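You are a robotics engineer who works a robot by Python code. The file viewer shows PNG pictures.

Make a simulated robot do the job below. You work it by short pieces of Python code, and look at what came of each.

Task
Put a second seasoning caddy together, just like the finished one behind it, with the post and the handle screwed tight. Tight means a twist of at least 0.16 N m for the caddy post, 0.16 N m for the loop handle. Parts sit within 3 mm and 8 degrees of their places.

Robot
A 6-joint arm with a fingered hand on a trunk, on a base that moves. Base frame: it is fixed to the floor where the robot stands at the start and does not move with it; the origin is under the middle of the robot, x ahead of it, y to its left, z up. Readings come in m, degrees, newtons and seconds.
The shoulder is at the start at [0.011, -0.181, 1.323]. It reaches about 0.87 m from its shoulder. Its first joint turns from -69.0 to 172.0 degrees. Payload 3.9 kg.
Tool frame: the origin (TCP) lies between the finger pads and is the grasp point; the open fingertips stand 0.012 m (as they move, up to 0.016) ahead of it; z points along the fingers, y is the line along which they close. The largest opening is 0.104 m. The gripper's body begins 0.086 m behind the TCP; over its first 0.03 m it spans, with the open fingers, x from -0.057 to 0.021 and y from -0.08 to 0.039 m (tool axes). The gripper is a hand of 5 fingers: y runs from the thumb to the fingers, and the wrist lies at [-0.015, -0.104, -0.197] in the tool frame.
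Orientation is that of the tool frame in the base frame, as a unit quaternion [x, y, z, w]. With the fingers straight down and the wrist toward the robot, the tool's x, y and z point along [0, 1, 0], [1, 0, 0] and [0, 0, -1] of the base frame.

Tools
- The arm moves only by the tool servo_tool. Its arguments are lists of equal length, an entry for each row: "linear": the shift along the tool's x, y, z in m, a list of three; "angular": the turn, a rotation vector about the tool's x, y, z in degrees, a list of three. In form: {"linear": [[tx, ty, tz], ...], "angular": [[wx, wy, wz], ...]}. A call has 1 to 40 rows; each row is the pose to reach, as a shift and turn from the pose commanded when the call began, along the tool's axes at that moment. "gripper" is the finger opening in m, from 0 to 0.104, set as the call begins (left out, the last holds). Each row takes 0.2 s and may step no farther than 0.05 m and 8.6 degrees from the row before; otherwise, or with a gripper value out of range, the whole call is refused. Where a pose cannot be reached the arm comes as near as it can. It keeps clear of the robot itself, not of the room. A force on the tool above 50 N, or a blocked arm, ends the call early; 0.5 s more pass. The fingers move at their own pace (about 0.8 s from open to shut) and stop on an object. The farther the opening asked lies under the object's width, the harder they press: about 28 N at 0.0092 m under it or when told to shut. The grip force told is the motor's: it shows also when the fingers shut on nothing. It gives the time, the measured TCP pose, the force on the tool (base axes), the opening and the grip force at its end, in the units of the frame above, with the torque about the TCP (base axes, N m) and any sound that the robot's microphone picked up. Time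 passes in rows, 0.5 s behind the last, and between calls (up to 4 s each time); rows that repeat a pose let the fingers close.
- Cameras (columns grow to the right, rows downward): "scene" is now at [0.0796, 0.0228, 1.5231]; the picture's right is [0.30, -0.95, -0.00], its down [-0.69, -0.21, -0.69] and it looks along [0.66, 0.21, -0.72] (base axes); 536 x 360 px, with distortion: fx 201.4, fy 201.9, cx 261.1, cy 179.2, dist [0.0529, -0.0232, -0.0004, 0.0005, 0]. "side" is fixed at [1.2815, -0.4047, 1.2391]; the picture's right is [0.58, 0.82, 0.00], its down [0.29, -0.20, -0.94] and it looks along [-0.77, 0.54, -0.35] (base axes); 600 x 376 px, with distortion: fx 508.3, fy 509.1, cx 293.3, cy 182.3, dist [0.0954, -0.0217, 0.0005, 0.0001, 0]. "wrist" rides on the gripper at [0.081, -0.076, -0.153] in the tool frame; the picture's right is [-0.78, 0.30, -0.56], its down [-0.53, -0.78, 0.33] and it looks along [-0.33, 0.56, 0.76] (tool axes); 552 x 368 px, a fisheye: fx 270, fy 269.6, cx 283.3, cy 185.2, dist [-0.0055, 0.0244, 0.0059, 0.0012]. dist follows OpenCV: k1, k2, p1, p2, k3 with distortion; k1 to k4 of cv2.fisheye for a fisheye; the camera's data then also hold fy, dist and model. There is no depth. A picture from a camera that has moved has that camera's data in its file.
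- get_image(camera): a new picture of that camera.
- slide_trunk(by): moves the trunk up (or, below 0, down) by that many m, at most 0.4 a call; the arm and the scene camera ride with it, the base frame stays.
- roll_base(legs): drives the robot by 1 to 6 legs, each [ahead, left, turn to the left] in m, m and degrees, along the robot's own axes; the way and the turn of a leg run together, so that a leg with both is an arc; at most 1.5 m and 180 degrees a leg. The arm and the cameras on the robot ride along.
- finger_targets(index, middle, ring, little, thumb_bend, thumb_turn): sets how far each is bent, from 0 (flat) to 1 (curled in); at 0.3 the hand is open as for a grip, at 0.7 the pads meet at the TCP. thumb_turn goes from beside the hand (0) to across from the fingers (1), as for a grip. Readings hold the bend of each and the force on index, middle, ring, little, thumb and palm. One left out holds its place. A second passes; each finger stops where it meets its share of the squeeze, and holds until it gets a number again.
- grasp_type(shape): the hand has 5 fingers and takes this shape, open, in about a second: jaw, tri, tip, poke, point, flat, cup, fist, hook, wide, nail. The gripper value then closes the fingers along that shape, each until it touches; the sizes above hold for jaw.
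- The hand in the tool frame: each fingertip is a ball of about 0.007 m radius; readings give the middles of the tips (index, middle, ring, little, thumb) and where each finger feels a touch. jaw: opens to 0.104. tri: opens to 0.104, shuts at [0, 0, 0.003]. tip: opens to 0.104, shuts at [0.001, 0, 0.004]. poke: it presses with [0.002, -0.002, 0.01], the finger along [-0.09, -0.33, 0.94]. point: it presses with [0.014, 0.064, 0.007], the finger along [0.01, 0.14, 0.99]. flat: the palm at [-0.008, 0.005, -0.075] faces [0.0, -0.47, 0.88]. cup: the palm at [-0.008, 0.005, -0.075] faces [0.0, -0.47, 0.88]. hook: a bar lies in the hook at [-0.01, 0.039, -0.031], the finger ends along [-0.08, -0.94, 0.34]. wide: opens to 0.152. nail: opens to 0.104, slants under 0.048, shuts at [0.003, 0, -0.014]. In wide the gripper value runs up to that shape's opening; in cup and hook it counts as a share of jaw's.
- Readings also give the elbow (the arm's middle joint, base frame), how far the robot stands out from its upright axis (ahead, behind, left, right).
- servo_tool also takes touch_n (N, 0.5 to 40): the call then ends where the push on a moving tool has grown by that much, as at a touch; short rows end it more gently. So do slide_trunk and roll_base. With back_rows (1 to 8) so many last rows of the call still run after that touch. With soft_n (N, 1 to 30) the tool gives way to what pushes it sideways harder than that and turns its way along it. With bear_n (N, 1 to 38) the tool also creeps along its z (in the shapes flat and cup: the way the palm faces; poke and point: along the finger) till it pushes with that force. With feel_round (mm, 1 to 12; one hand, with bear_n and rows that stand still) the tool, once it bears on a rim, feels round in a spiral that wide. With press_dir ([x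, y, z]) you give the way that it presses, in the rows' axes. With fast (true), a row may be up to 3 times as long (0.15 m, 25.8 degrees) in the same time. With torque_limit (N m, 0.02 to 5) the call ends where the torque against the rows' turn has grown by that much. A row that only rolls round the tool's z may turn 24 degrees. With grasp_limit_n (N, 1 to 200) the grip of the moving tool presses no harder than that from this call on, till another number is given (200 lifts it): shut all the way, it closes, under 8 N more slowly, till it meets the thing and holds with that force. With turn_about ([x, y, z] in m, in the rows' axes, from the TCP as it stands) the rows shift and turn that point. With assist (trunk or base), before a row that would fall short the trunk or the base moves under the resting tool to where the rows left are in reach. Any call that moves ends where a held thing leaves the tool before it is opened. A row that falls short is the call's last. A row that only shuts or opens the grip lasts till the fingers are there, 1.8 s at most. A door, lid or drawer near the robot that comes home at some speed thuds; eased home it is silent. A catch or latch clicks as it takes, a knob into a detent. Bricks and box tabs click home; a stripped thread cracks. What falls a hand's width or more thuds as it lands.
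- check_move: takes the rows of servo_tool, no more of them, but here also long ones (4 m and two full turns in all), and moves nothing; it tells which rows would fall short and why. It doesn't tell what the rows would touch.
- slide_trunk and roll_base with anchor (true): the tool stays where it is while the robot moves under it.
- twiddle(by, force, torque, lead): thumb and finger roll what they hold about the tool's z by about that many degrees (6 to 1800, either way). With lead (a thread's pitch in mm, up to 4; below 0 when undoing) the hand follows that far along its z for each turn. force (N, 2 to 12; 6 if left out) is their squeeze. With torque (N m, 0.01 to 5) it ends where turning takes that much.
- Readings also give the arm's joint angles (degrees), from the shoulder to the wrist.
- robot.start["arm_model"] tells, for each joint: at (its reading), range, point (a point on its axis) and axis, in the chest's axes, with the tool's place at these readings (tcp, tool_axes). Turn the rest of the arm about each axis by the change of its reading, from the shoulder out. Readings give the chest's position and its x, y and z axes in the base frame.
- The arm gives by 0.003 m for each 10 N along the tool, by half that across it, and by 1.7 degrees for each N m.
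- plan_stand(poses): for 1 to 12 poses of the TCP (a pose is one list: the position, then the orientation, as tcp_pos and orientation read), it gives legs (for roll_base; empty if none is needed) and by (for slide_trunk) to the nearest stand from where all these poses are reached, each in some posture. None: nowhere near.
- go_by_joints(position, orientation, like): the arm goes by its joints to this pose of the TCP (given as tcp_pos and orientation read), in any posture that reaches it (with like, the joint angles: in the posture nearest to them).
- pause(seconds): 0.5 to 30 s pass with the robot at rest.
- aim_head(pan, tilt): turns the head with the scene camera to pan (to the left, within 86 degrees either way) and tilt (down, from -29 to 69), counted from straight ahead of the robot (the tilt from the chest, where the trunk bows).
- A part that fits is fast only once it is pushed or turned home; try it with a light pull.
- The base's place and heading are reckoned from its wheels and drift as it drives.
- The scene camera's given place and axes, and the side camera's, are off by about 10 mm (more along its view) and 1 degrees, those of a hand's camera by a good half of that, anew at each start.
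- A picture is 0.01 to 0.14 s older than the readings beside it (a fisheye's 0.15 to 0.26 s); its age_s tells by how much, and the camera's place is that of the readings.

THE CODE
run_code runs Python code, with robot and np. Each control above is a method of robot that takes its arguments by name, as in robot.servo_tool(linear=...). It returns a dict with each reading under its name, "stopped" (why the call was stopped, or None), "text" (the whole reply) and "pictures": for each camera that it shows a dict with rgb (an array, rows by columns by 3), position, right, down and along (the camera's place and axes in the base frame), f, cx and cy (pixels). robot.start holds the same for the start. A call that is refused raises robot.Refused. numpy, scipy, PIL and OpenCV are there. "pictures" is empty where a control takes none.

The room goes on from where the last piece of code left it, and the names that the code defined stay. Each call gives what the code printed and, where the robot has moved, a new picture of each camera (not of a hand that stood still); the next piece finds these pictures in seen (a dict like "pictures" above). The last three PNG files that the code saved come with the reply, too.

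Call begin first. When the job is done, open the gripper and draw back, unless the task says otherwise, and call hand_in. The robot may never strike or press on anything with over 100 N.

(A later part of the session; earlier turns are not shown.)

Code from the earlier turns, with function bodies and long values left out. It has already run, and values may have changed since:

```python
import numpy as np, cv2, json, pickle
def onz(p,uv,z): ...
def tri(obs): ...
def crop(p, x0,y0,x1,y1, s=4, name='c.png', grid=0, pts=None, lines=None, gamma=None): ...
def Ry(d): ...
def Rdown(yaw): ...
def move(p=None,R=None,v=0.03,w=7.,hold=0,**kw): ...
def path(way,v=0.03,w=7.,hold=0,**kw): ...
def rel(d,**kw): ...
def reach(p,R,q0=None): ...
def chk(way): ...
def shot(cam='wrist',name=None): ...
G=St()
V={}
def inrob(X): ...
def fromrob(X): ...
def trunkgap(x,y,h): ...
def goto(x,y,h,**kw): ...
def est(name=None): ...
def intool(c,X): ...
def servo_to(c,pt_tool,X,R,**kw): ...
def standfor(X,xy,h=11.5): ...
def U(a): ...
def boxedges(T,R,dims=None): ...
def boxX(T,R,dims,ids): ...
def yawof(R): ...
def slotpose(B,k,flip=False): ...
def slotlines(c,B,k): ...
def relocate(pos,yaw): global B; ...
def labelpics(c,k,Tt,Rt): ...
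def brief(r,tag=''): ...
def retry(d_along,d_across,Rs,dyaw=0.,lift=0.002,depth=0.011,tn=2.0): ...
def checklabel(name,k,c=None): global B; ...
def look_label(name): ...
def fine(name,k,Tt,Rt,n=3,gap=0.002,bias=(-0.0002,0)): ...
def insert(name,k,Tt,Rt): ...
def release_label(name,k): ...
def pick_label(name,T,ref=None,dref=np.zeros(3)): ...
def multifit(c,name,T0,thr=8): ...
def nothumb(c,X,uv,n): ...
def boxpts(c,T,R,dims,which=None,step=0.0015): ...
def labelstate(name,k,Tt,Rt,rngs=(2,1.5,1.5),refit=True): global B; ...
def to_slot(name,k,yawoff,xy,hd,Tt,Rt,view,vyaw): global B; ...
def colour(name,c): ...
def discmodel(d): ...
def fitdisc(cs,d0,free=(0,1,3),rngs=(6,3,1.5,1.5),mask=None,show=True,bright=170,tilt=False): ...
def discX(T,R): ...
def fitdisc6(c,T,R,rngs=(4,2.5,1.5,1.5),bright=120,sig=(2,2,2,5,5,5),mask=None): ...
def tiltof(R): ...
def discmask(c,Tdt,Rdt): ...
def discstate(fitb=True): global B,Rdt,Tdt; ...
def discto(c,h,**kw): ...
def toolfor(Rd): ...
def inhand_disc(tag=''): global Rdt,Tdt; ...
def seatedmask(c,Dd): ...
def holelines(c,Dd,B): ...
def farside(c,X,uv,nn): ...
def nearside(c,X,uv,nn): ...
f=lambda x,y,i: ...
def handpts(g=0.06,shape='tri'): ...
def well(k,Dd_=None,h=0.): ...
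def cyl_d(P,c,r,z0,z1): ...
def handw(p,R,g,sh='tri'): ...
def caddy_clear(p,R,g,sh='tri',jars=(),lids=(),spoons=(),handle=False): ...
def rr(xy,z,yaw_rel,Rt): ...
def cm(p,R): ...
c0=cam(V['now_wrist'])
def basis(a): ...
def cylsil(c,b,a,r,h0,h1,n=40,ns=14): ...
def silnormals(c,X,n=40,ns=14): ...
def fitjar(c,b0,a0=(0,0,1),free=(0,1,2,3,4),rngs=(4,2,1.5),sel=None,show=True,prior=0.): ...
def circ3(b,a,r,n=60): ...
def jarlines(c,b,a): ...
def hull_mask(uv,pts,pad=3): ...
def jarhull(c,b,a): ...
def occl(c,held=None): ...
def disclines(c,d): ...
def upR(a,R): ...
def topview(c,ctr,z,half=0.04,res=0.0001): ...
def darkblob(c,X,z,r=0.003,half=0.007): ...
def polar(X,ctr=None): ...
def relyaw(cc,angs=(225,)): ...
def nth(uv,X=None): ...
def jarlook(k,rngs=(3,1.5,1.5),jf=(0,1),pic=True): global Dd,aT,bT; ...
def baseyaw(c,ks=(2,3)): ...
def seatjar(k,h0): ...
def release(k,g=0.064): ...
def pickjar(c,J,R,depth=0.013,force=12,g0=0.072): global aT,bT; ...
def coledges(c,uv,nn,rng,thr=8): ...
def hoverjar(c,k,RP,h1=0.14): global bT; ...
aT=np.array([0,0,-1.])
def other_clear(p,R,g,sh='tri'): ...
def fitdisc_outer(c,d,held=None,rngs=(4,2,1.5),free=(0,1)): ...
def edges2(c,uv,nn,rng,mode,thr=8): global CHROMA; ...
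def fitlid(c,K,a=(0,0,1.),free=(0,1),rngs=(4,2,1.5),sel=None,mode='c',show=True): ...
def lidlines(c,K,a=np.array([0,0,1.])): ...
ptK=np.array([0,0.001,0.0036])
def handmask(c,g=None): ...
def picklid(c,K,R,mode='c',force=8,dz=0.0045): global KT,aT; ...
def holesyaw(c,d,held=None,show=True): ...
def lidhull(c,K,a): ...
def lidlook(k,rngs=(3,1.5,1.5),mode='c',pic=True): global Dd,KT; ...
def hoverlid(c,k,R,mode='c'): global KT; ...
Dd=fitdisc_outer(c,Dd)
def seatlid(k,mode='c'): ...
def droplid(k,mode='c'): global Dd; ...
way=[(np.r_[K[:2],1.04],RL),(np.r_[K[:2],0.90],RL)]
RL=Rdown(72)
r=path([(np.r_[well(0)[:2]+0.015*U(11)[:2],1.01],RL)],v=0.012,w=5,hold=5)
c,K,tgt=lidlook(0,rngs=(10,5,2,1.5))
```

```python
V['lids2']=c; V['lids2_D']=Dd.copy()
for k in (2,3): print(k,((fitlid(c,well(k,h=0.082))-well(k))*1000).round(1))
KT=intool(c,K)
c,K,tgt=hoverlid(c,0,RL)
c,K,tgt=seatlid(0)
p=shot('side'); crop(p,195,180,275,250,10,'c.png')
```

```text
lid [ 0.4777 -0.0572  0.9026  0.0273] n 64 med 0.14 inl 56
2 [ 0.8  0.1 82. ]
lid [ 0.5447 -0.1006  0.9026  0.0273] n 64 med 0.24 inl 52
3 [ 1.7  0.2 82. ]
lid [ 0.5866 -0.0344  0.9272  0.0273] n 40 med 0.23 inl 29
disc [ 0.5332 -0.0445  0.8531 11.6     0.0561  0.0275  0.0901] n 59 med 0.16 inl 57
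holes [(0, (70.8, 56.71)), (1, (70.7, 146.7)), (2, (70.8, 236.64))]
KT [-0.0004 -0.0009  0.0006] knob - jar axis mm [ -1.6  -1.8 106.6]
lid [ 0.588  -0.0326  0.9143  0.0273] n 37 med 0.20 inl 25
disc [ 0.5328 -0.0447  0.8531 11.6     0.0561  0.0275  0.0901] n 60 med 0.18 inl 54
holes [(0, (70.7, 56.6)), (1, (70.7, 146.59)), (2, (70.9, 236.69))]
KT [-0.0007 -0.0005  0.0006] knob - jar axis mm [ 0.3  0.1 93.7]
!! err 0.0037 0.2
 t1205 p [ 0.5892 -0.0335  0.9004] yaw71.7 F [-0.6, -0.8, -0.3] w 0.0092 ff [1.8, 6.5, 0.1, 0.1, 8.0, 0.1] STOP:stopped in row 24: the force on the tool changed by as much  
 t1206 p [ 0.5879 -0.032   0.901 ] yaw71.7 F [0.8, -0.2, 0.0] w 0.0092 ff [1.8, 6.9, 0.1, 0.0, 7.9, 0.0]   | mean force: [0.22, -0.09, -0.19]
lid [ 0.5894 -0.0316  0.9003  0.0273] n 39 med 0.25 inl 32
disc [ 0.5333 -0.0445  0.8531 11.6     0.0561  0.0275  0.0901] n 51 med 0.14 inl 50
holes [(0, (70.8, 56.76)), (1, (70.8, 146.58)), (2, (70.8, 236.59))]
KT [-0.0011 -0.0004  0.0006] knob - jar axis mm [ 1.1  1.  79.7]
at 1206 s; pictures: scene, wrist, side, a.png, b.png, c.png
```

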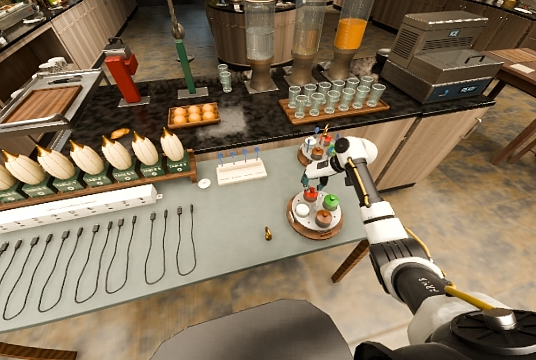

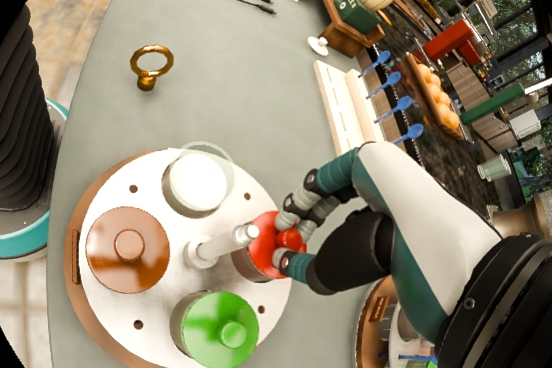

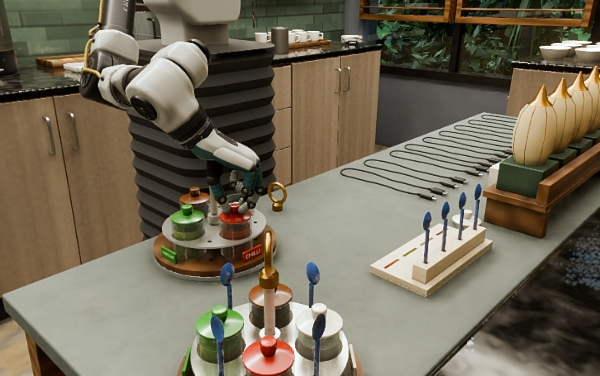

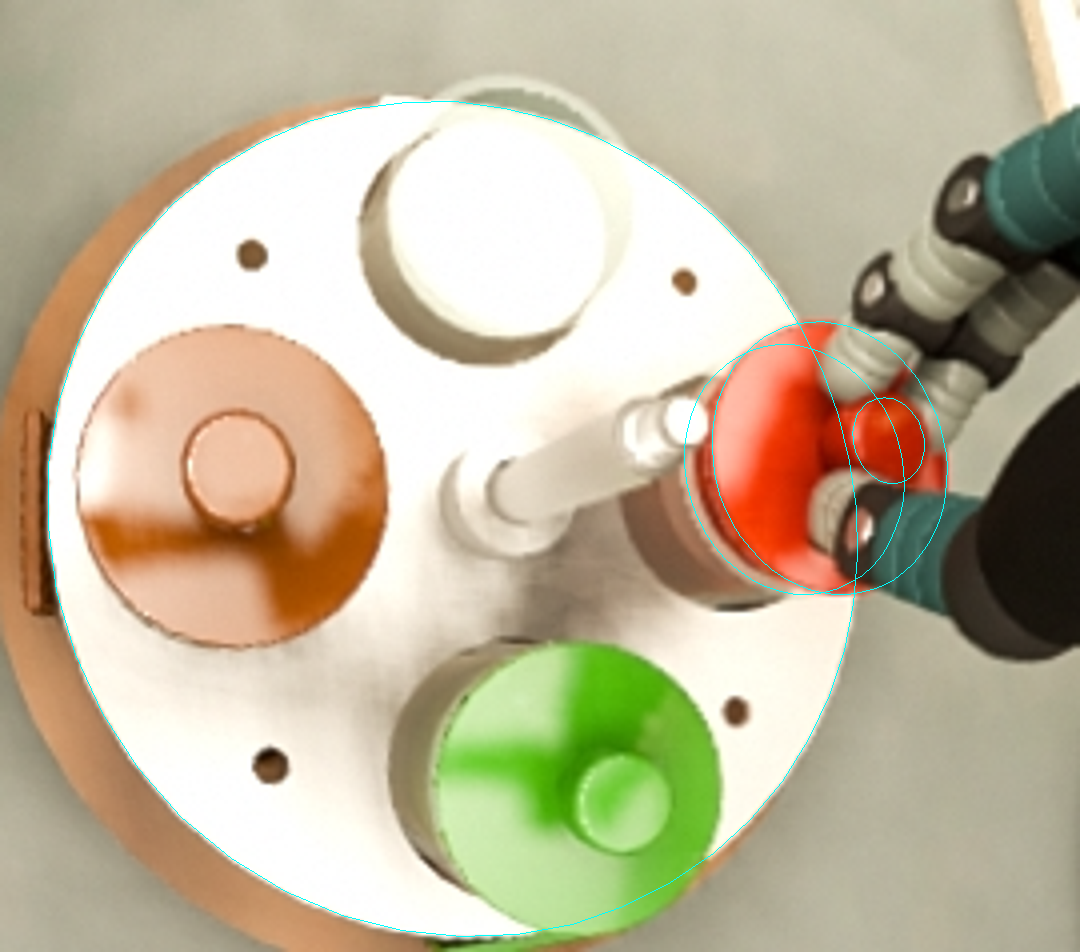

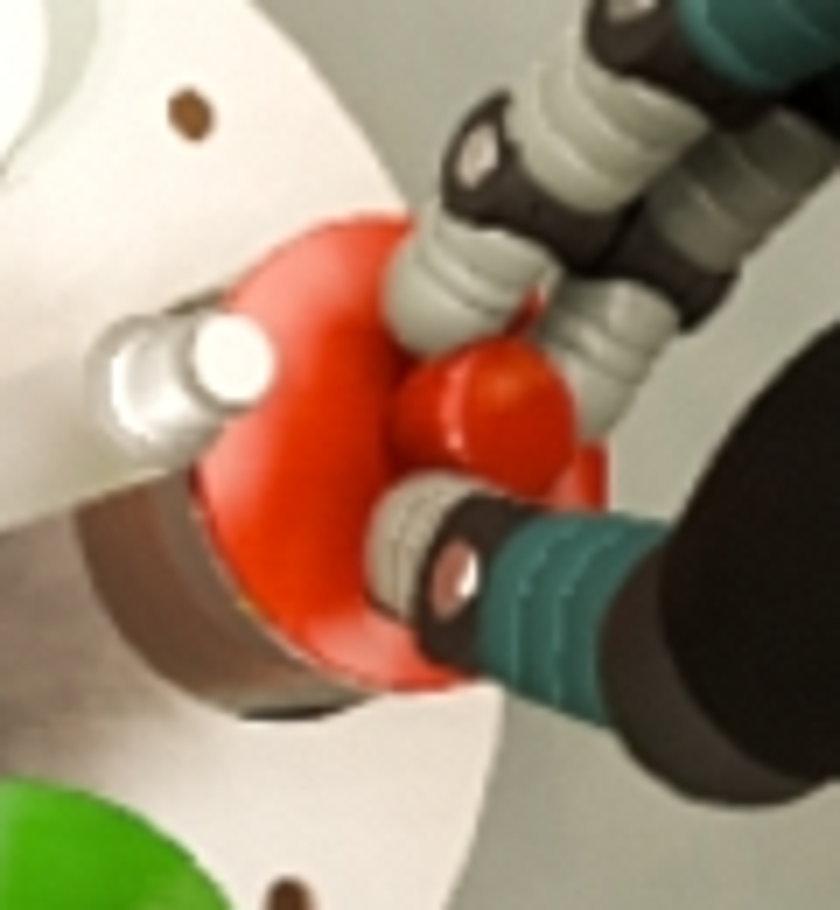

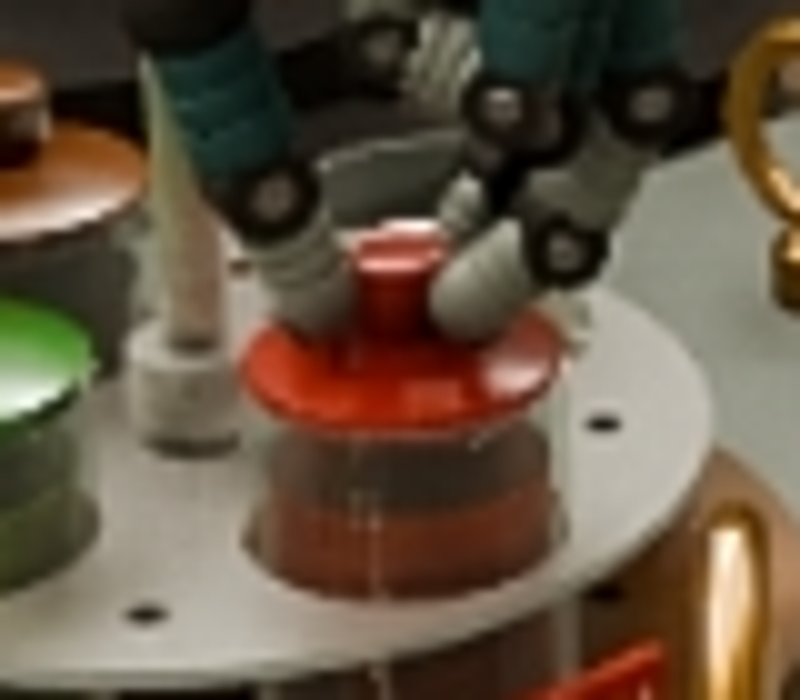

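```python
rel([-0.0007,-0.0006,0],v=0.0005,hold=2,quiet=True)
c=droplid(0)
```

```text
t1213 p [ 0.586  -0.0329  0.9499] yaw71.7 F [0.1, 0.3, 0.6] w 0.0257 ff [0.0, 0.0, 0.0, 0.0, 0.0, 0.0]   | mean force: [-0.02, -0.17, 0.16]
disc [ 0.532  -0.045   0.8531 11.6     0.0561  0.0275  0.0901] n 65 med 0.16 inl 63
lid [ 0.5863 -0.0327  0.9026  0.0273] n 58 med 0.43 inl 37
[-0.5427  1.0327 82.    ]
at 1213 s; pictures: scene, wrist, side, b.png, c.png
```

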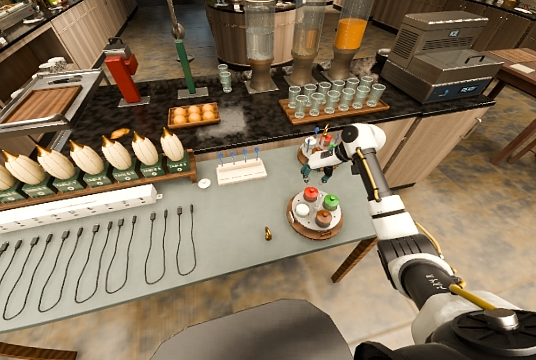

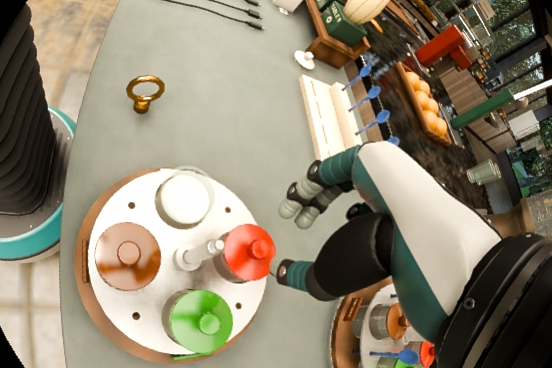

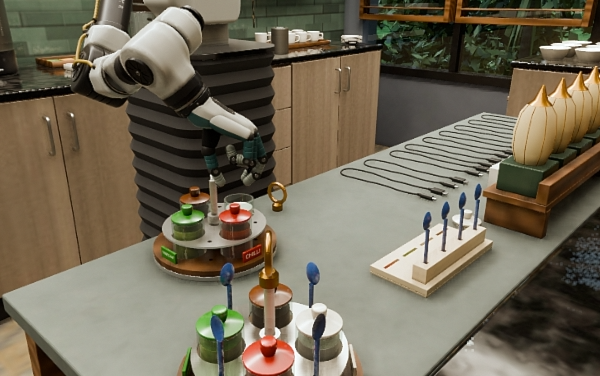

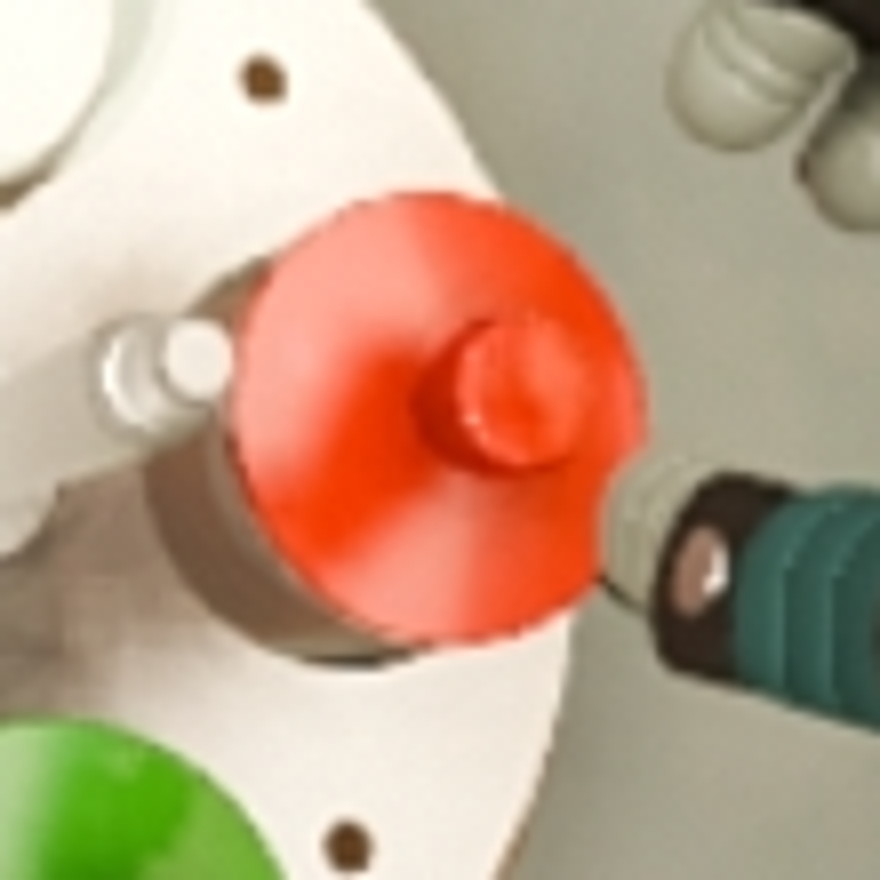

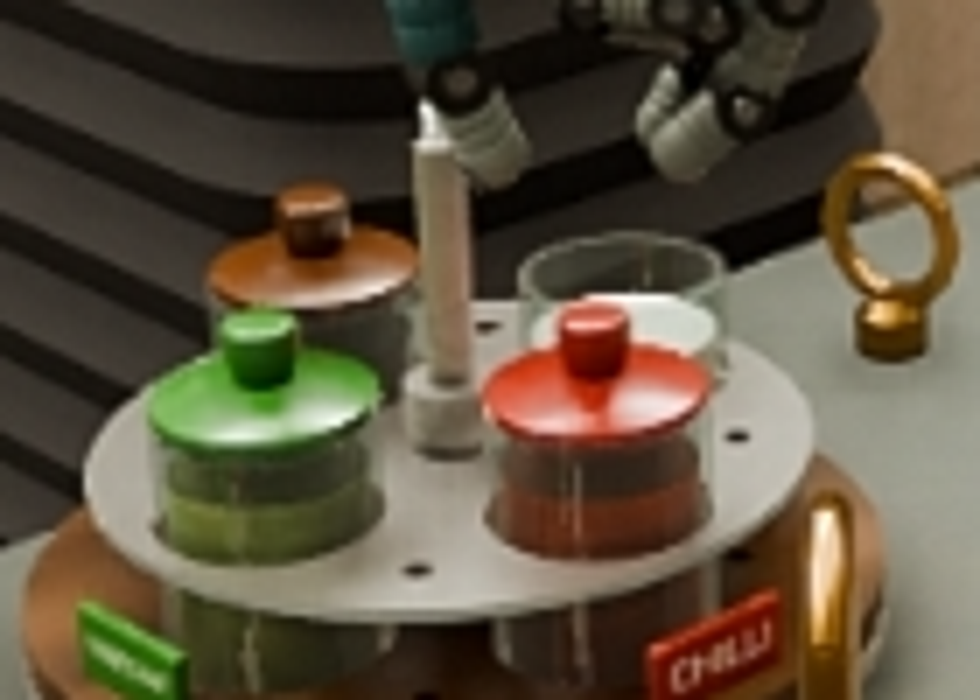

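```python
KW=np.array([0.7171,0.4139,0.8245])
path([(np.r_[G.p[:2],1.03],G.R),(fromrob([0.48,-0.33,1.03]),Rdown(30))],v=0.02,quiet=True,gripper=0.028)
st=standfor(KW,(0.60,-0.33),11.5); print(st,trunkgap(*st))
goto(*st)
r=move(KW-0.09*U(11.5)+[0,0,0.10],Rdown(30),v=0.015,hold=5); c1=est(); V['wl1']=c1
r=move(KW-0.07*U(11.5)-0.05*U(101.5)+[0,0,0.12],Rdown(70),v=0.015,hold=5); c2=est(); V['wl2']=c2
crop(c1,150,60,400,300,4,'a.png',grid=20); crop(c2,150,60,400,300,4,'b.png',grid=20)
```

```text
(np.float64(0.06335375886982708), np.float64(0.6176543918745555), 11.5) 0.049203409893443406
roll t1220 p [0.5967 0.393  1.0305] yaw29.7 F [-0.6, 1.1, -0.5] w 0.0257 ff [0.0, 0.0, 0.1, 0.0, 0.1, 0.0]  
  base [0.0596, 0.6195, 11.2] q [16.7, 34.4, 0.0, 115.0, 42.8, -89.5, -1.3]
 t1222 p [0.629  0.3959 0.9235] yaw29.7 F [0.2, 1.2, -0.4] w 0.0257 ff [0.0, 0.0, 0.0, 0.0, 0.0, 0.0]   | mean force: [0.18, 0.09, -0.12]
 t1225 p [0.6601 0.3508 0.9437] yaw70.0 F [0.1, -0.4, -0.6] w 0.0257 ff [0.0, 0.0, 0.1, 0.0, 0.0, 0.0]   | mean force: [-0.01, -0.08, -0.03]
at 1225 s; pictures: scene, wrist, side, a.png, b.png
```

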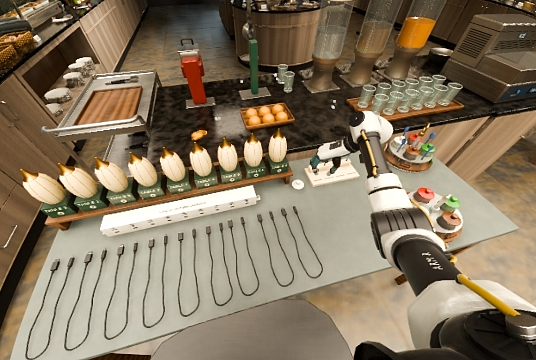

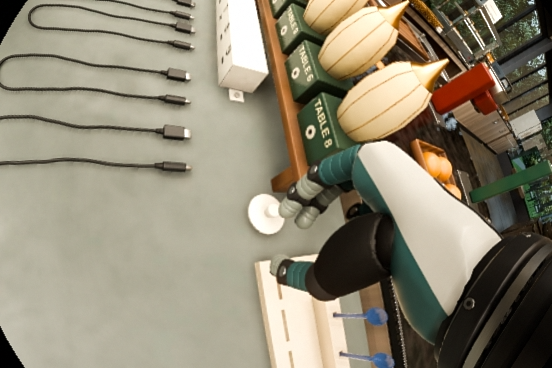

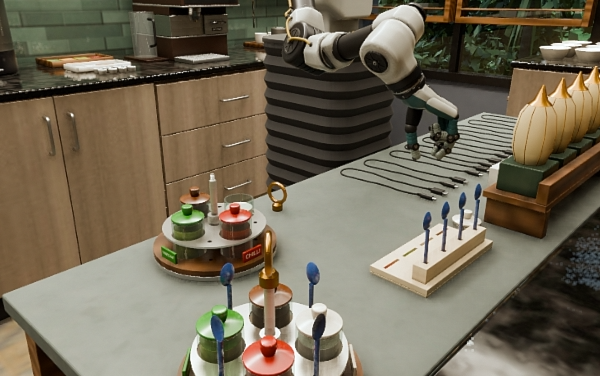

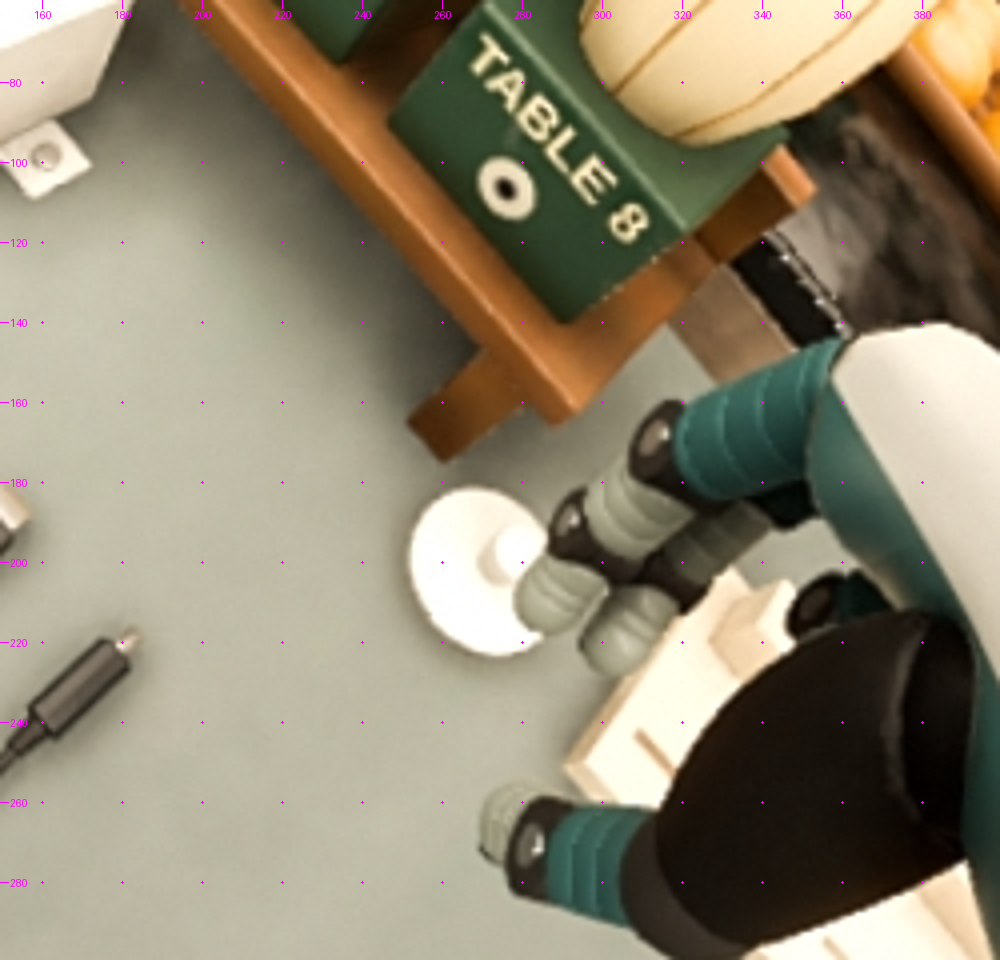

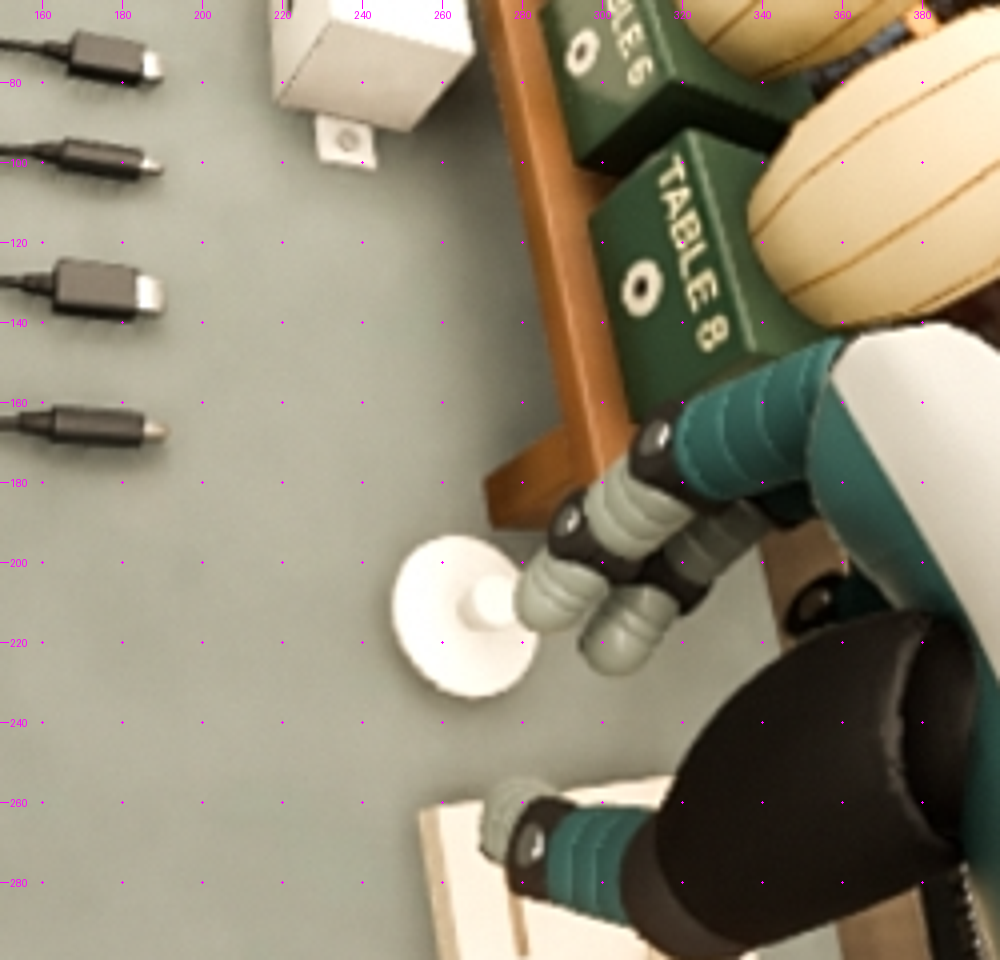

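```python
KW=fitlid(c2,onz(c2,(274,209.5),0.8245),mode='l',sel=handmask(c2))
KW1=fitlid(c1,onz(c1,(279,198),0.8245),mode='l',sel=handmask(c1))
def uvz(X,K=None):
    K=KW if K is None else K
    d=np.array(X)-K; return np.array([d@U(11.5),d@U(101.5),X[2]]).round(4)
for n,a_,b_ in [('lamp top FR',(321.5,118),(337.5,147.5)),('lamp top FL',(271,59),(321.5,92)),('lamp bot FL',(246.5,90),(296.5,114)),('foot',(260.5,175),(272.5,191.5)),('button',(276,107),(310,131.5)),('rack',(290.5,251.5),(254,262))]:
    X,e=tri([(c1,a_),(c2,b_)]); print(n,uvz(X),e)
for z in (0.855,0.865): print('shelf corner',uvz(onz(c1,(294,162.5),z)),uvz(onz(c1,(288,166),z-0.012)), 'lamp bot FR',uvz(onz(c1,(291,140),z)))
X,e=tri([(c0,(274,221)),(V['wj1'],(249.5,334))]); print(uvz(X,np.array([0.7171,0.4139,0.8239])),e)
X,e=tri([(c0,(280,201.5)),(V['wj1'],(267,320.5))]); print(uvz(X,np.array([0.7171,0.4139,0.8239])),e)
X,e=tri([(c0,(428,76)),(c2,(448,60.5))]); print('tip',uvz(X),e)
# lamp body half width from its silhouette in view 2
ax=X[:2]
for uv in ((385,65),(400,128),(360,140),(338,113)):
    o=np.array(c2['position']); d=onz(c2,uv,0.9)-o; t=((ax-o[:2])@d[:2])/(d[:2]@d[:2]); P=o+t*d; print(uv,np.linalg.norm(P[:2]-ax).round(4),P[2].round(3))
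```

```text
lid [0.7173 0.4188 0.8245 0.0273] n 54 med 0.12 inl 54
lid [0.7182 0.4192 0.8245 0.0273] n 48 med 0.12 inl 48
lamp top FR [0.0307 0.0435 0.9234] [[-0.3, 0.3], [0.3, -0.1]]
lamp top FL [0.0311 0.1229 0.9235] [[-0.7, 0.8], [0.7, -0.4]]
lamp bot FL [0.0306 0.122  0.8701] [[-0.4, 0.5], [0.5, -0.2]]
foot [0.0213 0.0342 0.7978] [[-0.3, 0.4], [0.5, -0.1]]
button [0.0294 0.0835 0.888 ] [[-0.2, 0.2], [0.2, -0.1]]
rack [-0.0262 -0.0616  0.8014] [[-0.2, 0.3], [0.4, -0.1]]
shelf corner [0.0279 0.022  0.855 ] [0.0281 0.0225 0.843 ] lamp bot FR [0.0492 0.044  0.855 ]
shelf corner [0.0181 0.0235 0.865 ] [0.0188 0.0239 0.853 ] lamp bot FR [0.0384 0.0445 0.865 ]
[0.0148 0.025  0.8672] [[0.3, 0.7], [0.3, -0.8]]
[0.0285 0.0442 0.8732] [[0.1, 0.2], [0.1, -0.2]]
tip [0.062  0.0773 1.0706] [[-1.1, 0.3], [0.9, -0.2]]
(385, 65) 0.0336 1.011
(400, 128) 0.0333 0.983
(360, 140) 0.0214 0.928
(338, 113) 0.0217 0.923
at 1225 s; pictures: none, as the robot has not moved
```

```python
def box_d(P,lo,hi):
    d=np.maximum(np.array(lo)-P[:,:3],P[:,:3]-np.array(hi)); return np.where((d>0).any(1),np.linalg.norm(np.clip(d,0,None),axis=1),d.max(1))-P[:,3]
def shelf_clear(p,R,g):
    P=handw(p,R,g); Q=P.copy(); d=P[:,:2]-KW[:2]; Q[:,0]=d@U(11.5)[:2]; Q[:,1]=d@U(101.5)[:2]
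    o={'shelf':box_d(Q,(0.014,0.0235,0.853),(0.12,1,0.871)).min(),'foot':box_d(Q,(0.02,0.033,0.8),(0.12,0.05,0.86)).min(),'lbase':box_d(Q,(0.029,0.043,0.87),(0.11,1,0.924)).min(),
       'lamp':min(cyl_d(Q,(0.066,0.082),0.038,0.92,1.07).min(),cyl_d(Q,(0.066,0.18),0.038,0.92,1.07).min()),'rack':box_d(Q,(-0.026,-0.3,0.8),(0.1,-0.061,0.84)).min(),'spoon':cyl_d(Q,(0.056,-0.095),0.012,0.84,0.925).min()}
    return {k:round(v*1000) for k,v in o.items()}
for t in (0,8):
 for yaw in range(-50,31,10):
    R=Rdown(yaw)@Ry(t); print(t,yaw,shelf_clear(KW-[0,0,0.004]-R@ptK,R,0.026),shelf_clear(KW+[0,0,0.03]-R@ptK,R,0.026)['shelf'])
print(inrob(KW),[reach(KW,Rdown(y))[1:] for y in (-20,-10,0)])
```

```text
0 -50 {'shelf': 18, 'foot': 24, 'lbase': 29, 'lamp': -19, 'rack': 17, 'spoon': 47} 16
0 -40 {'shelf': 22, 'foot': 28, 'lbase': 30, 'lamp': -1, 'rack': 19, 'spoon': 45} 19
0 -30 {'shelf': 26, 'foot': 31, 'lbase': 30, 'lamp': 17, 'rack': 22, 'spoon': 44} 21
0 -20 {'shelf': 22, 'foot': 27, 'lbase': 30, 'lamp': 35, 'rack': 24, 'spoon': 46} 18
0 -10 {'shelf': 16, 'foot': 24, 'lbase': 27, 'lamp': 40, 'rack': 25, 'spoon': 46} 14
0 0 {'shelf': 10, 'foot': 19, 'lbase': 24, 'lamp': 37, 'rack': 27, 'spoon': 40} 10
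0 10 {'shelf': 4, 'foot': 13, 'lbase': 21, 'lamp': 34, 'rack': 27, 'spoon': 37} 6
0 20 {'shelf': -2, 'foot': 7, 'lbase': 17, 'lamp': 32, 'rack': 29, 'spoon': 35} 1
0 30 {'shelf': -8, 'foot': 2, 'lbase': 12, 'lamp': 30, 'rack': 31, 'spoon': 36} -3
8 -50 {'shelf': 21, 'foot': 24, 'lbase': 41, 'lamp': -11, 'rack': 14, 'spoon': 48} 16
8 -40 {'shelf': 25, 'foot': 28, 'lbase': 44, 'lamp': 7, 'rack': 16, 'spoon': 44} 19
8 -30 {'shelf': 29, 'foot': 31, 'lbase': 45, 'lamp': 24, 'rack': 17, 'spoon': 43} 21
8 -20 {'shelf': 26, 'foot': 27, 'lbase': 43, 'lamp': 41, 'rack': 17, 'spoon': 43} 18
8 -10 {'shelf': 21, 'foot': 24, 'lbase': 41, 'lamp': 53, 'rack': 18, 'spoon': 43} 14
8 0 {'shelf': 15, 'foot': 20, 'lbase': 36, 'lamp': 50, 'rack': 18, 'spoon': 34} 10
8 10 {'shelf': 9, 'foot': 17, 'lbase': 30, 'lamp': 46, 'rack': 19, 'spoon': 27} 7
8 20 {'shelf': 3, 'foot': 13, 'lbase': 24, 'lamp': 42, 'rack': 19, 'spoon': 23} 3
8 30 {'shelf': -2, 'foot': 7, 'lbase': 18, 'lamp': 38, 'rack': 21, 'spoon': 23} -1
[ 0.6062 -0.3245  0.8245] [(np.float64(0.0), np.float64(28.0)), (np.float64(0.0), np.float64(29.0)), (np.float64(0.0), np.float64(31.0))]
at 1225 s; pictures: none, as the robot has not moved
```

```python
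RL=Rdown(-18)
p1=KW-0.11*U(11.5)-0.02*U(101.5)+[0,0,0.10]
way=[(p1,G.R),(p1,RL),(KW-0.06*U(11.5)-0.005*U(101.5)+[0,0,0.04],RL)]
print(chk(way))
r=path(way,v=0.015,w=6,hold=4)
c=est(); KW=fitlid(c,KW,mode='l',sel=handmask(c),rngs=(6,3,1.5))
r=servo_to(c,ptK,KW+[0,0,0.022],RL,v=0.005,touch_n=2.5,hold=1); print(r['stopped']); move(hold=4,quiet=True)
c=est(); KW=fitlid(c,KW,mode='l',sel=handmask(c))
crop(c,150,110,400,330,4,'a.png',lines=lidlines(c,KW))
```

```text
(np.float64(0.0), np.float64(24.0), array([ 19.,   7.,   0.,  80., -11., -67.,  30.]))
 t1231 p [0.6608 0.4018 0.8644] yaw-18.1 F [0.5, -0.8, -0.6] w 0.0257 ff [0.0, 0.0, 0.0, 0.0, 0.0, 0.0]   | mean force: [-0.03, -0.19, 0.0]
lid [0.7187 0.4175 0.8245 0.0273] n 64 med 0.14 inl 59
None
lid [0.7175 0.4179 0.8245 0.0273] n 55 med 0.17 inl 52
at 1235 s; pictures: scene, wrist, side, a.png
```

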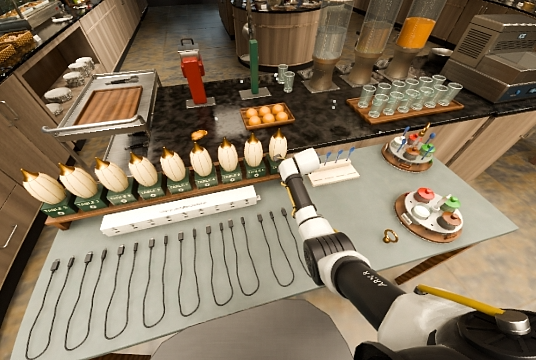

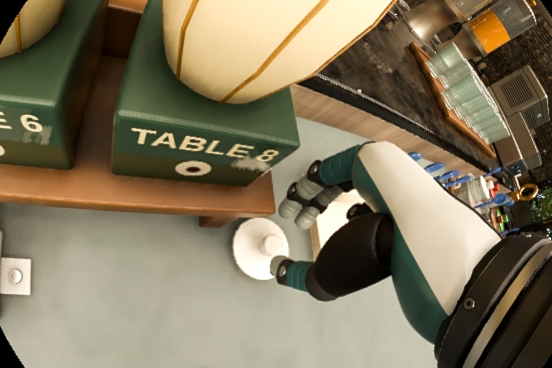

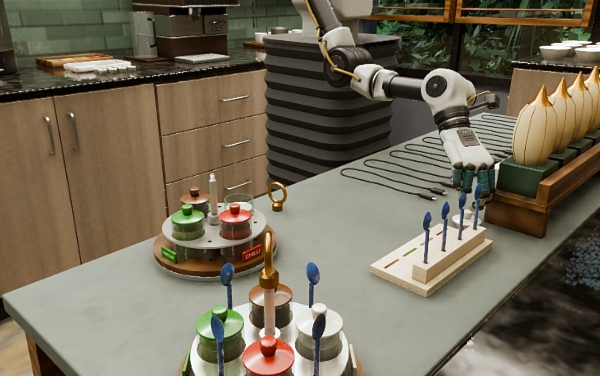

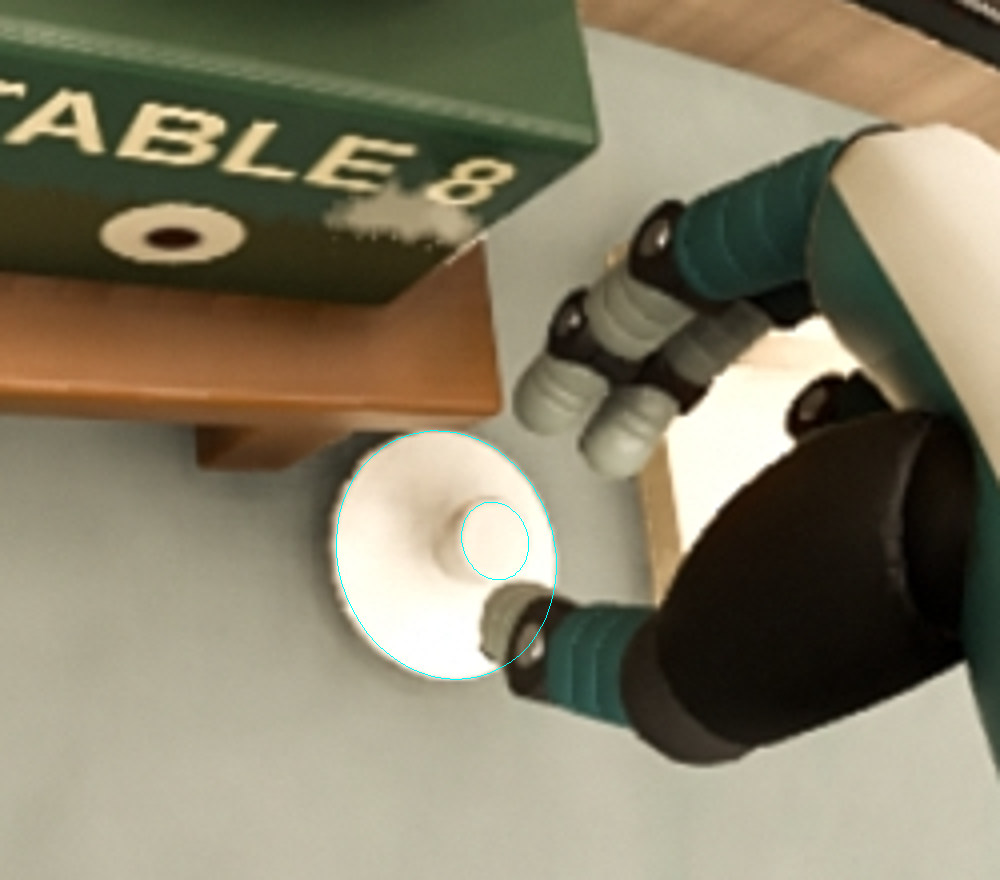

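```python
c,K=picklid(c,KW,RL,mode='l',dz=0.004)
r=path([(G.p-0.09*U(11.5)-0.01*U(101.5)+[0,0,0.01],RL),(G.p-0.12*U(11.5)-0.02*U(101.5)+[0,0,0.10],RL),(fromrob([0.50,-0.34,1.03]),Rdown(20))],v=0.012,w=5,hold=3)
```

```text
descent None
lid [0.7175 0.4165 0.8245 0.0273] n 38 med 0.27 inl 32
offset in tool mm [0.6 0.7 0.5]
 t1243 p [0.7176 0.4178 0.8239] yaw-18.1 F [-0.6, -0.1, 3.6] w 0.0083 ff [7.4, 2.4, 0.1, 0.1, 8.3, 0.0]   | mean force: [-0.14, -0.03, 2.97]
[[0.0092, 0.0079, 0.0044], [-0.0096, 0.0081, 0.0043], [-0.0251, -0.0039, -0.065], [-0.0364, -0.0049, -0.0702], [-0.0004, -0.0168, 0.0031]]
lid [0.715  0.4179 0.8245 0.0273] n 41 med 0.17 inl 37
on table [-0.0001 -0.0017 -0.0001]
 t1245 p [0.7161 0.418  0.8393] yaw-18.0 F [0.2, -0.4, 0.2] w 0.0074 ff [6.0, 3.0, 0.0, 0.1, 7.9, 0.1]   | mean force: [-0.21, 0.26, 0.03]
lid [0.7151 0.4185 0.8386 0.0273] n 41 med 0.18 inl 34
lifted [ 0.0003 -0.0017 -0.0001]
 t1250 p [0.6163 0.3817 1.0305] yaw19.9 F [-0.1, 0.0, -0.8] w 0.007 ff [6.5, 2.7, 0.0, 0.0, 7.8, 0.1]   | mean force: [0.12, 0.03, -0.56]
at 1250 s; pictures: scene, wrist, side, a.png
```

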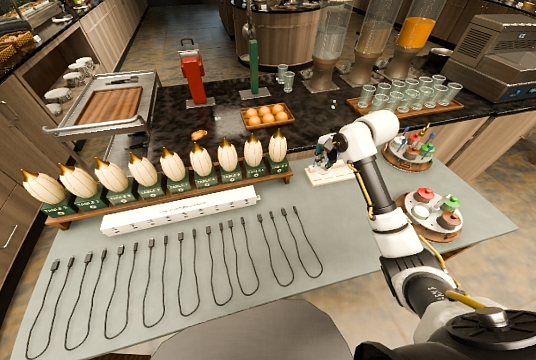

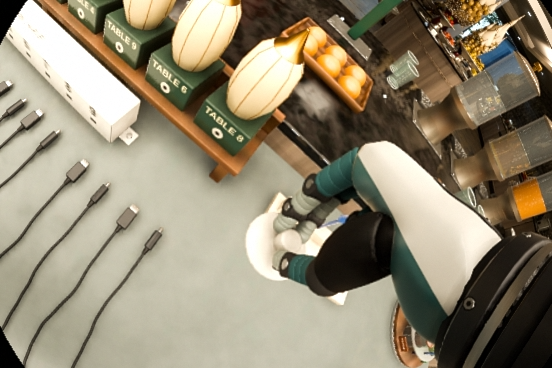

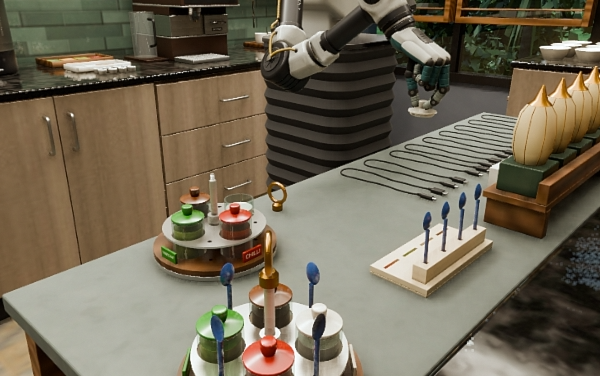

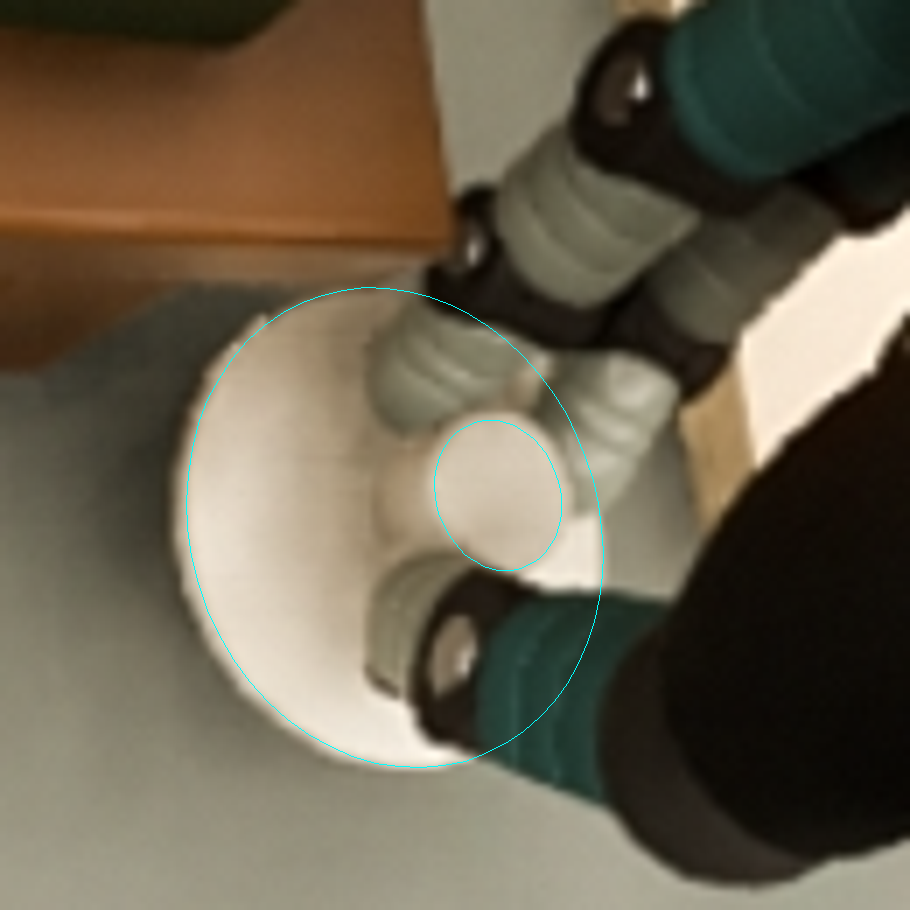

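```python
goto(*standfor(well(1),(0.53,-0.33),11.5))
RL=Rdown(55)
print(caddy_clear(well(1,h=0.077)-RL@ptK,RL,0.028,lids=(0,2,3)))
r=path([(np.r_[well(1)[:2]+0.03*U(101)[:2],1.01],RL)],v=0.012,w=5,hold=5)
c,K,tgt=lidlook(1,rngs=(10,5,2,1.5),mode='l'); crop(c,220,170,350,300,6,'b.png',lines=lidlines(c,K,c['tR']@aT))
```

```text
roll t1254 p [ 0.4926 -0.016   1.0306] yaw20.1 F [-0.3, 0.6, -0.3] w 0.007 ff [6.5, 2.9, 0.1, 0.0, 7.8, 0.0]  
  base [-0.0668, 0.221, 11.3] q [19.3, 30.8, 0.0, 111.5, 34.1, -90.4, 3.7]
{'post': 23, 'disc': 36, 'hub': 34, 'l0': 38, 'l2': 22, 'l3': 62}
 t1257 p [0.5148 0.0397 1.01  ] yaw55.1 F [0.1, -0.1, 0.2] w 0.008 ff [4.6, 1.4, 0.1, 0.1, 5.2, 0.1]   | mean force: [0.09, 0.16, -0.61]
lid [0.5132 0.0382 1.0097 0.0273] n 36 med 0.19 inl 30
disc [ 0.5327 -0.044   0.8531 11.6     0.0561  0.0275  0.0901] n 37 med 0.17 inl 35
holes [(1, (70.6, 146.84))]
KT [ 0.0004 -0.0022 -0.0001] knob - jar axis mm [ -8.5  27.3 189.1]
at 1257 s; pictures: scene, wrist, side, a.png, b.png
```

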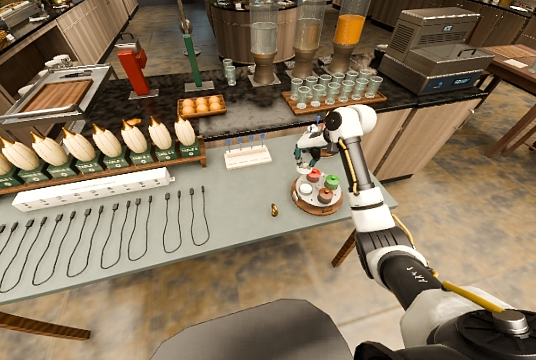

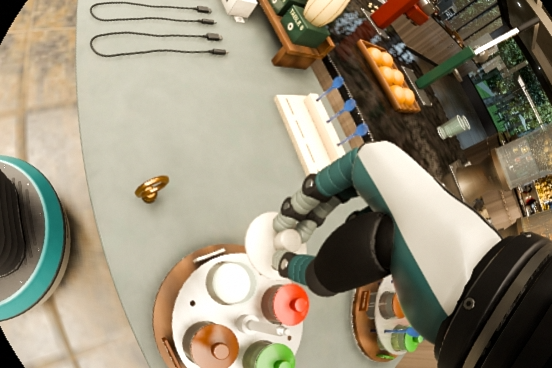

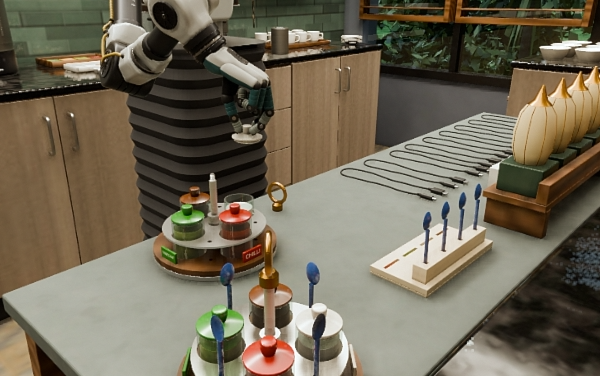

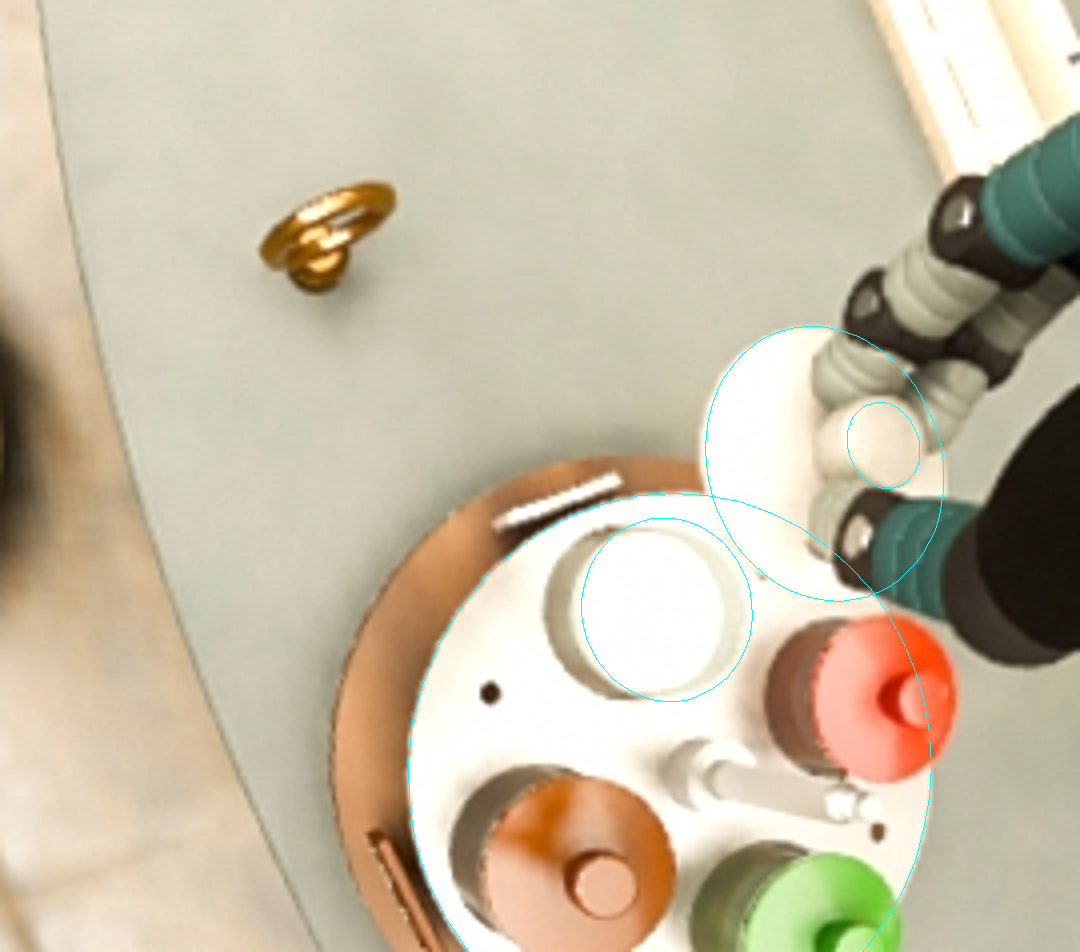

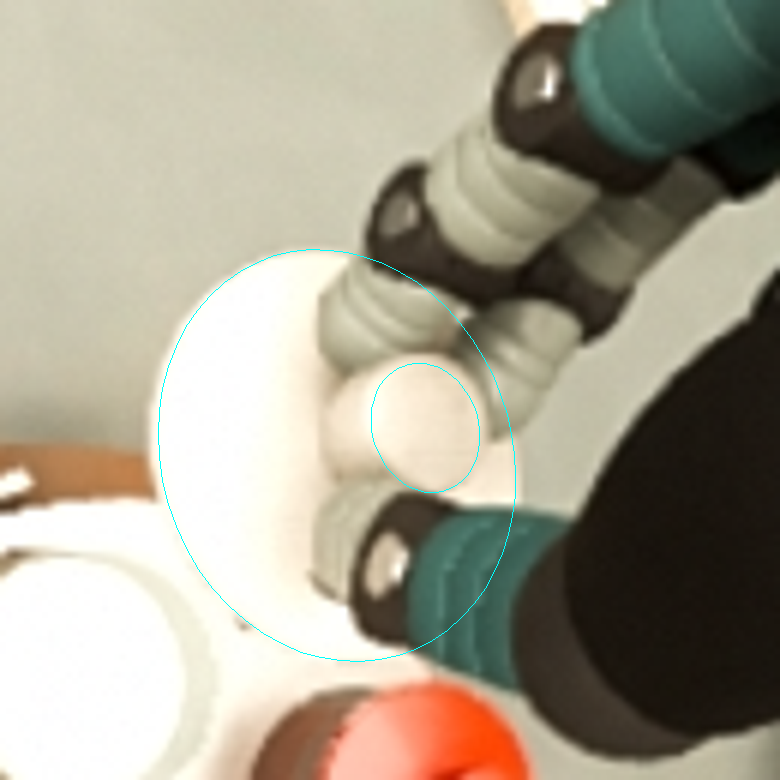

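```python
KT=np.array([0.0003,-0.0018,-0.0008])
c,K,tgt=hoverlid(c,1,RL,mode='l')
```

```text
lid [0.5226 0.0113 0.9289 0.0273] n 40 med 0.21 inl 33
disc [ 0.5335 -0.0439  0.8531 11.6     0.0561  0.0275  0.0901] n 33 med 0.14 inl 32
holes [(1, (70.6, 146.61)), (3, (71.3, 326.67))]
KT [-0.0002 -0.0016 -0.0008] knob - jar axis mm [ -0.    0.3 108.3]
lid [0.5221 0.0109 0.9141 0.0273] n 38 med 0.31 inl 26
disc [ 0.5335 -0.0439  0.8531 11.6     0.0561  0.0275  0.0901] n 30 med 0.14 inl 29
holes [(1, (70.5, 146.68))]
KT [ 0.0002 -0.0017 -0.0008] knob - jar axis mm [-0.5  0.  93.5]
at 1265 s; pictures: scene, wrist, side, a.png, b.png
```

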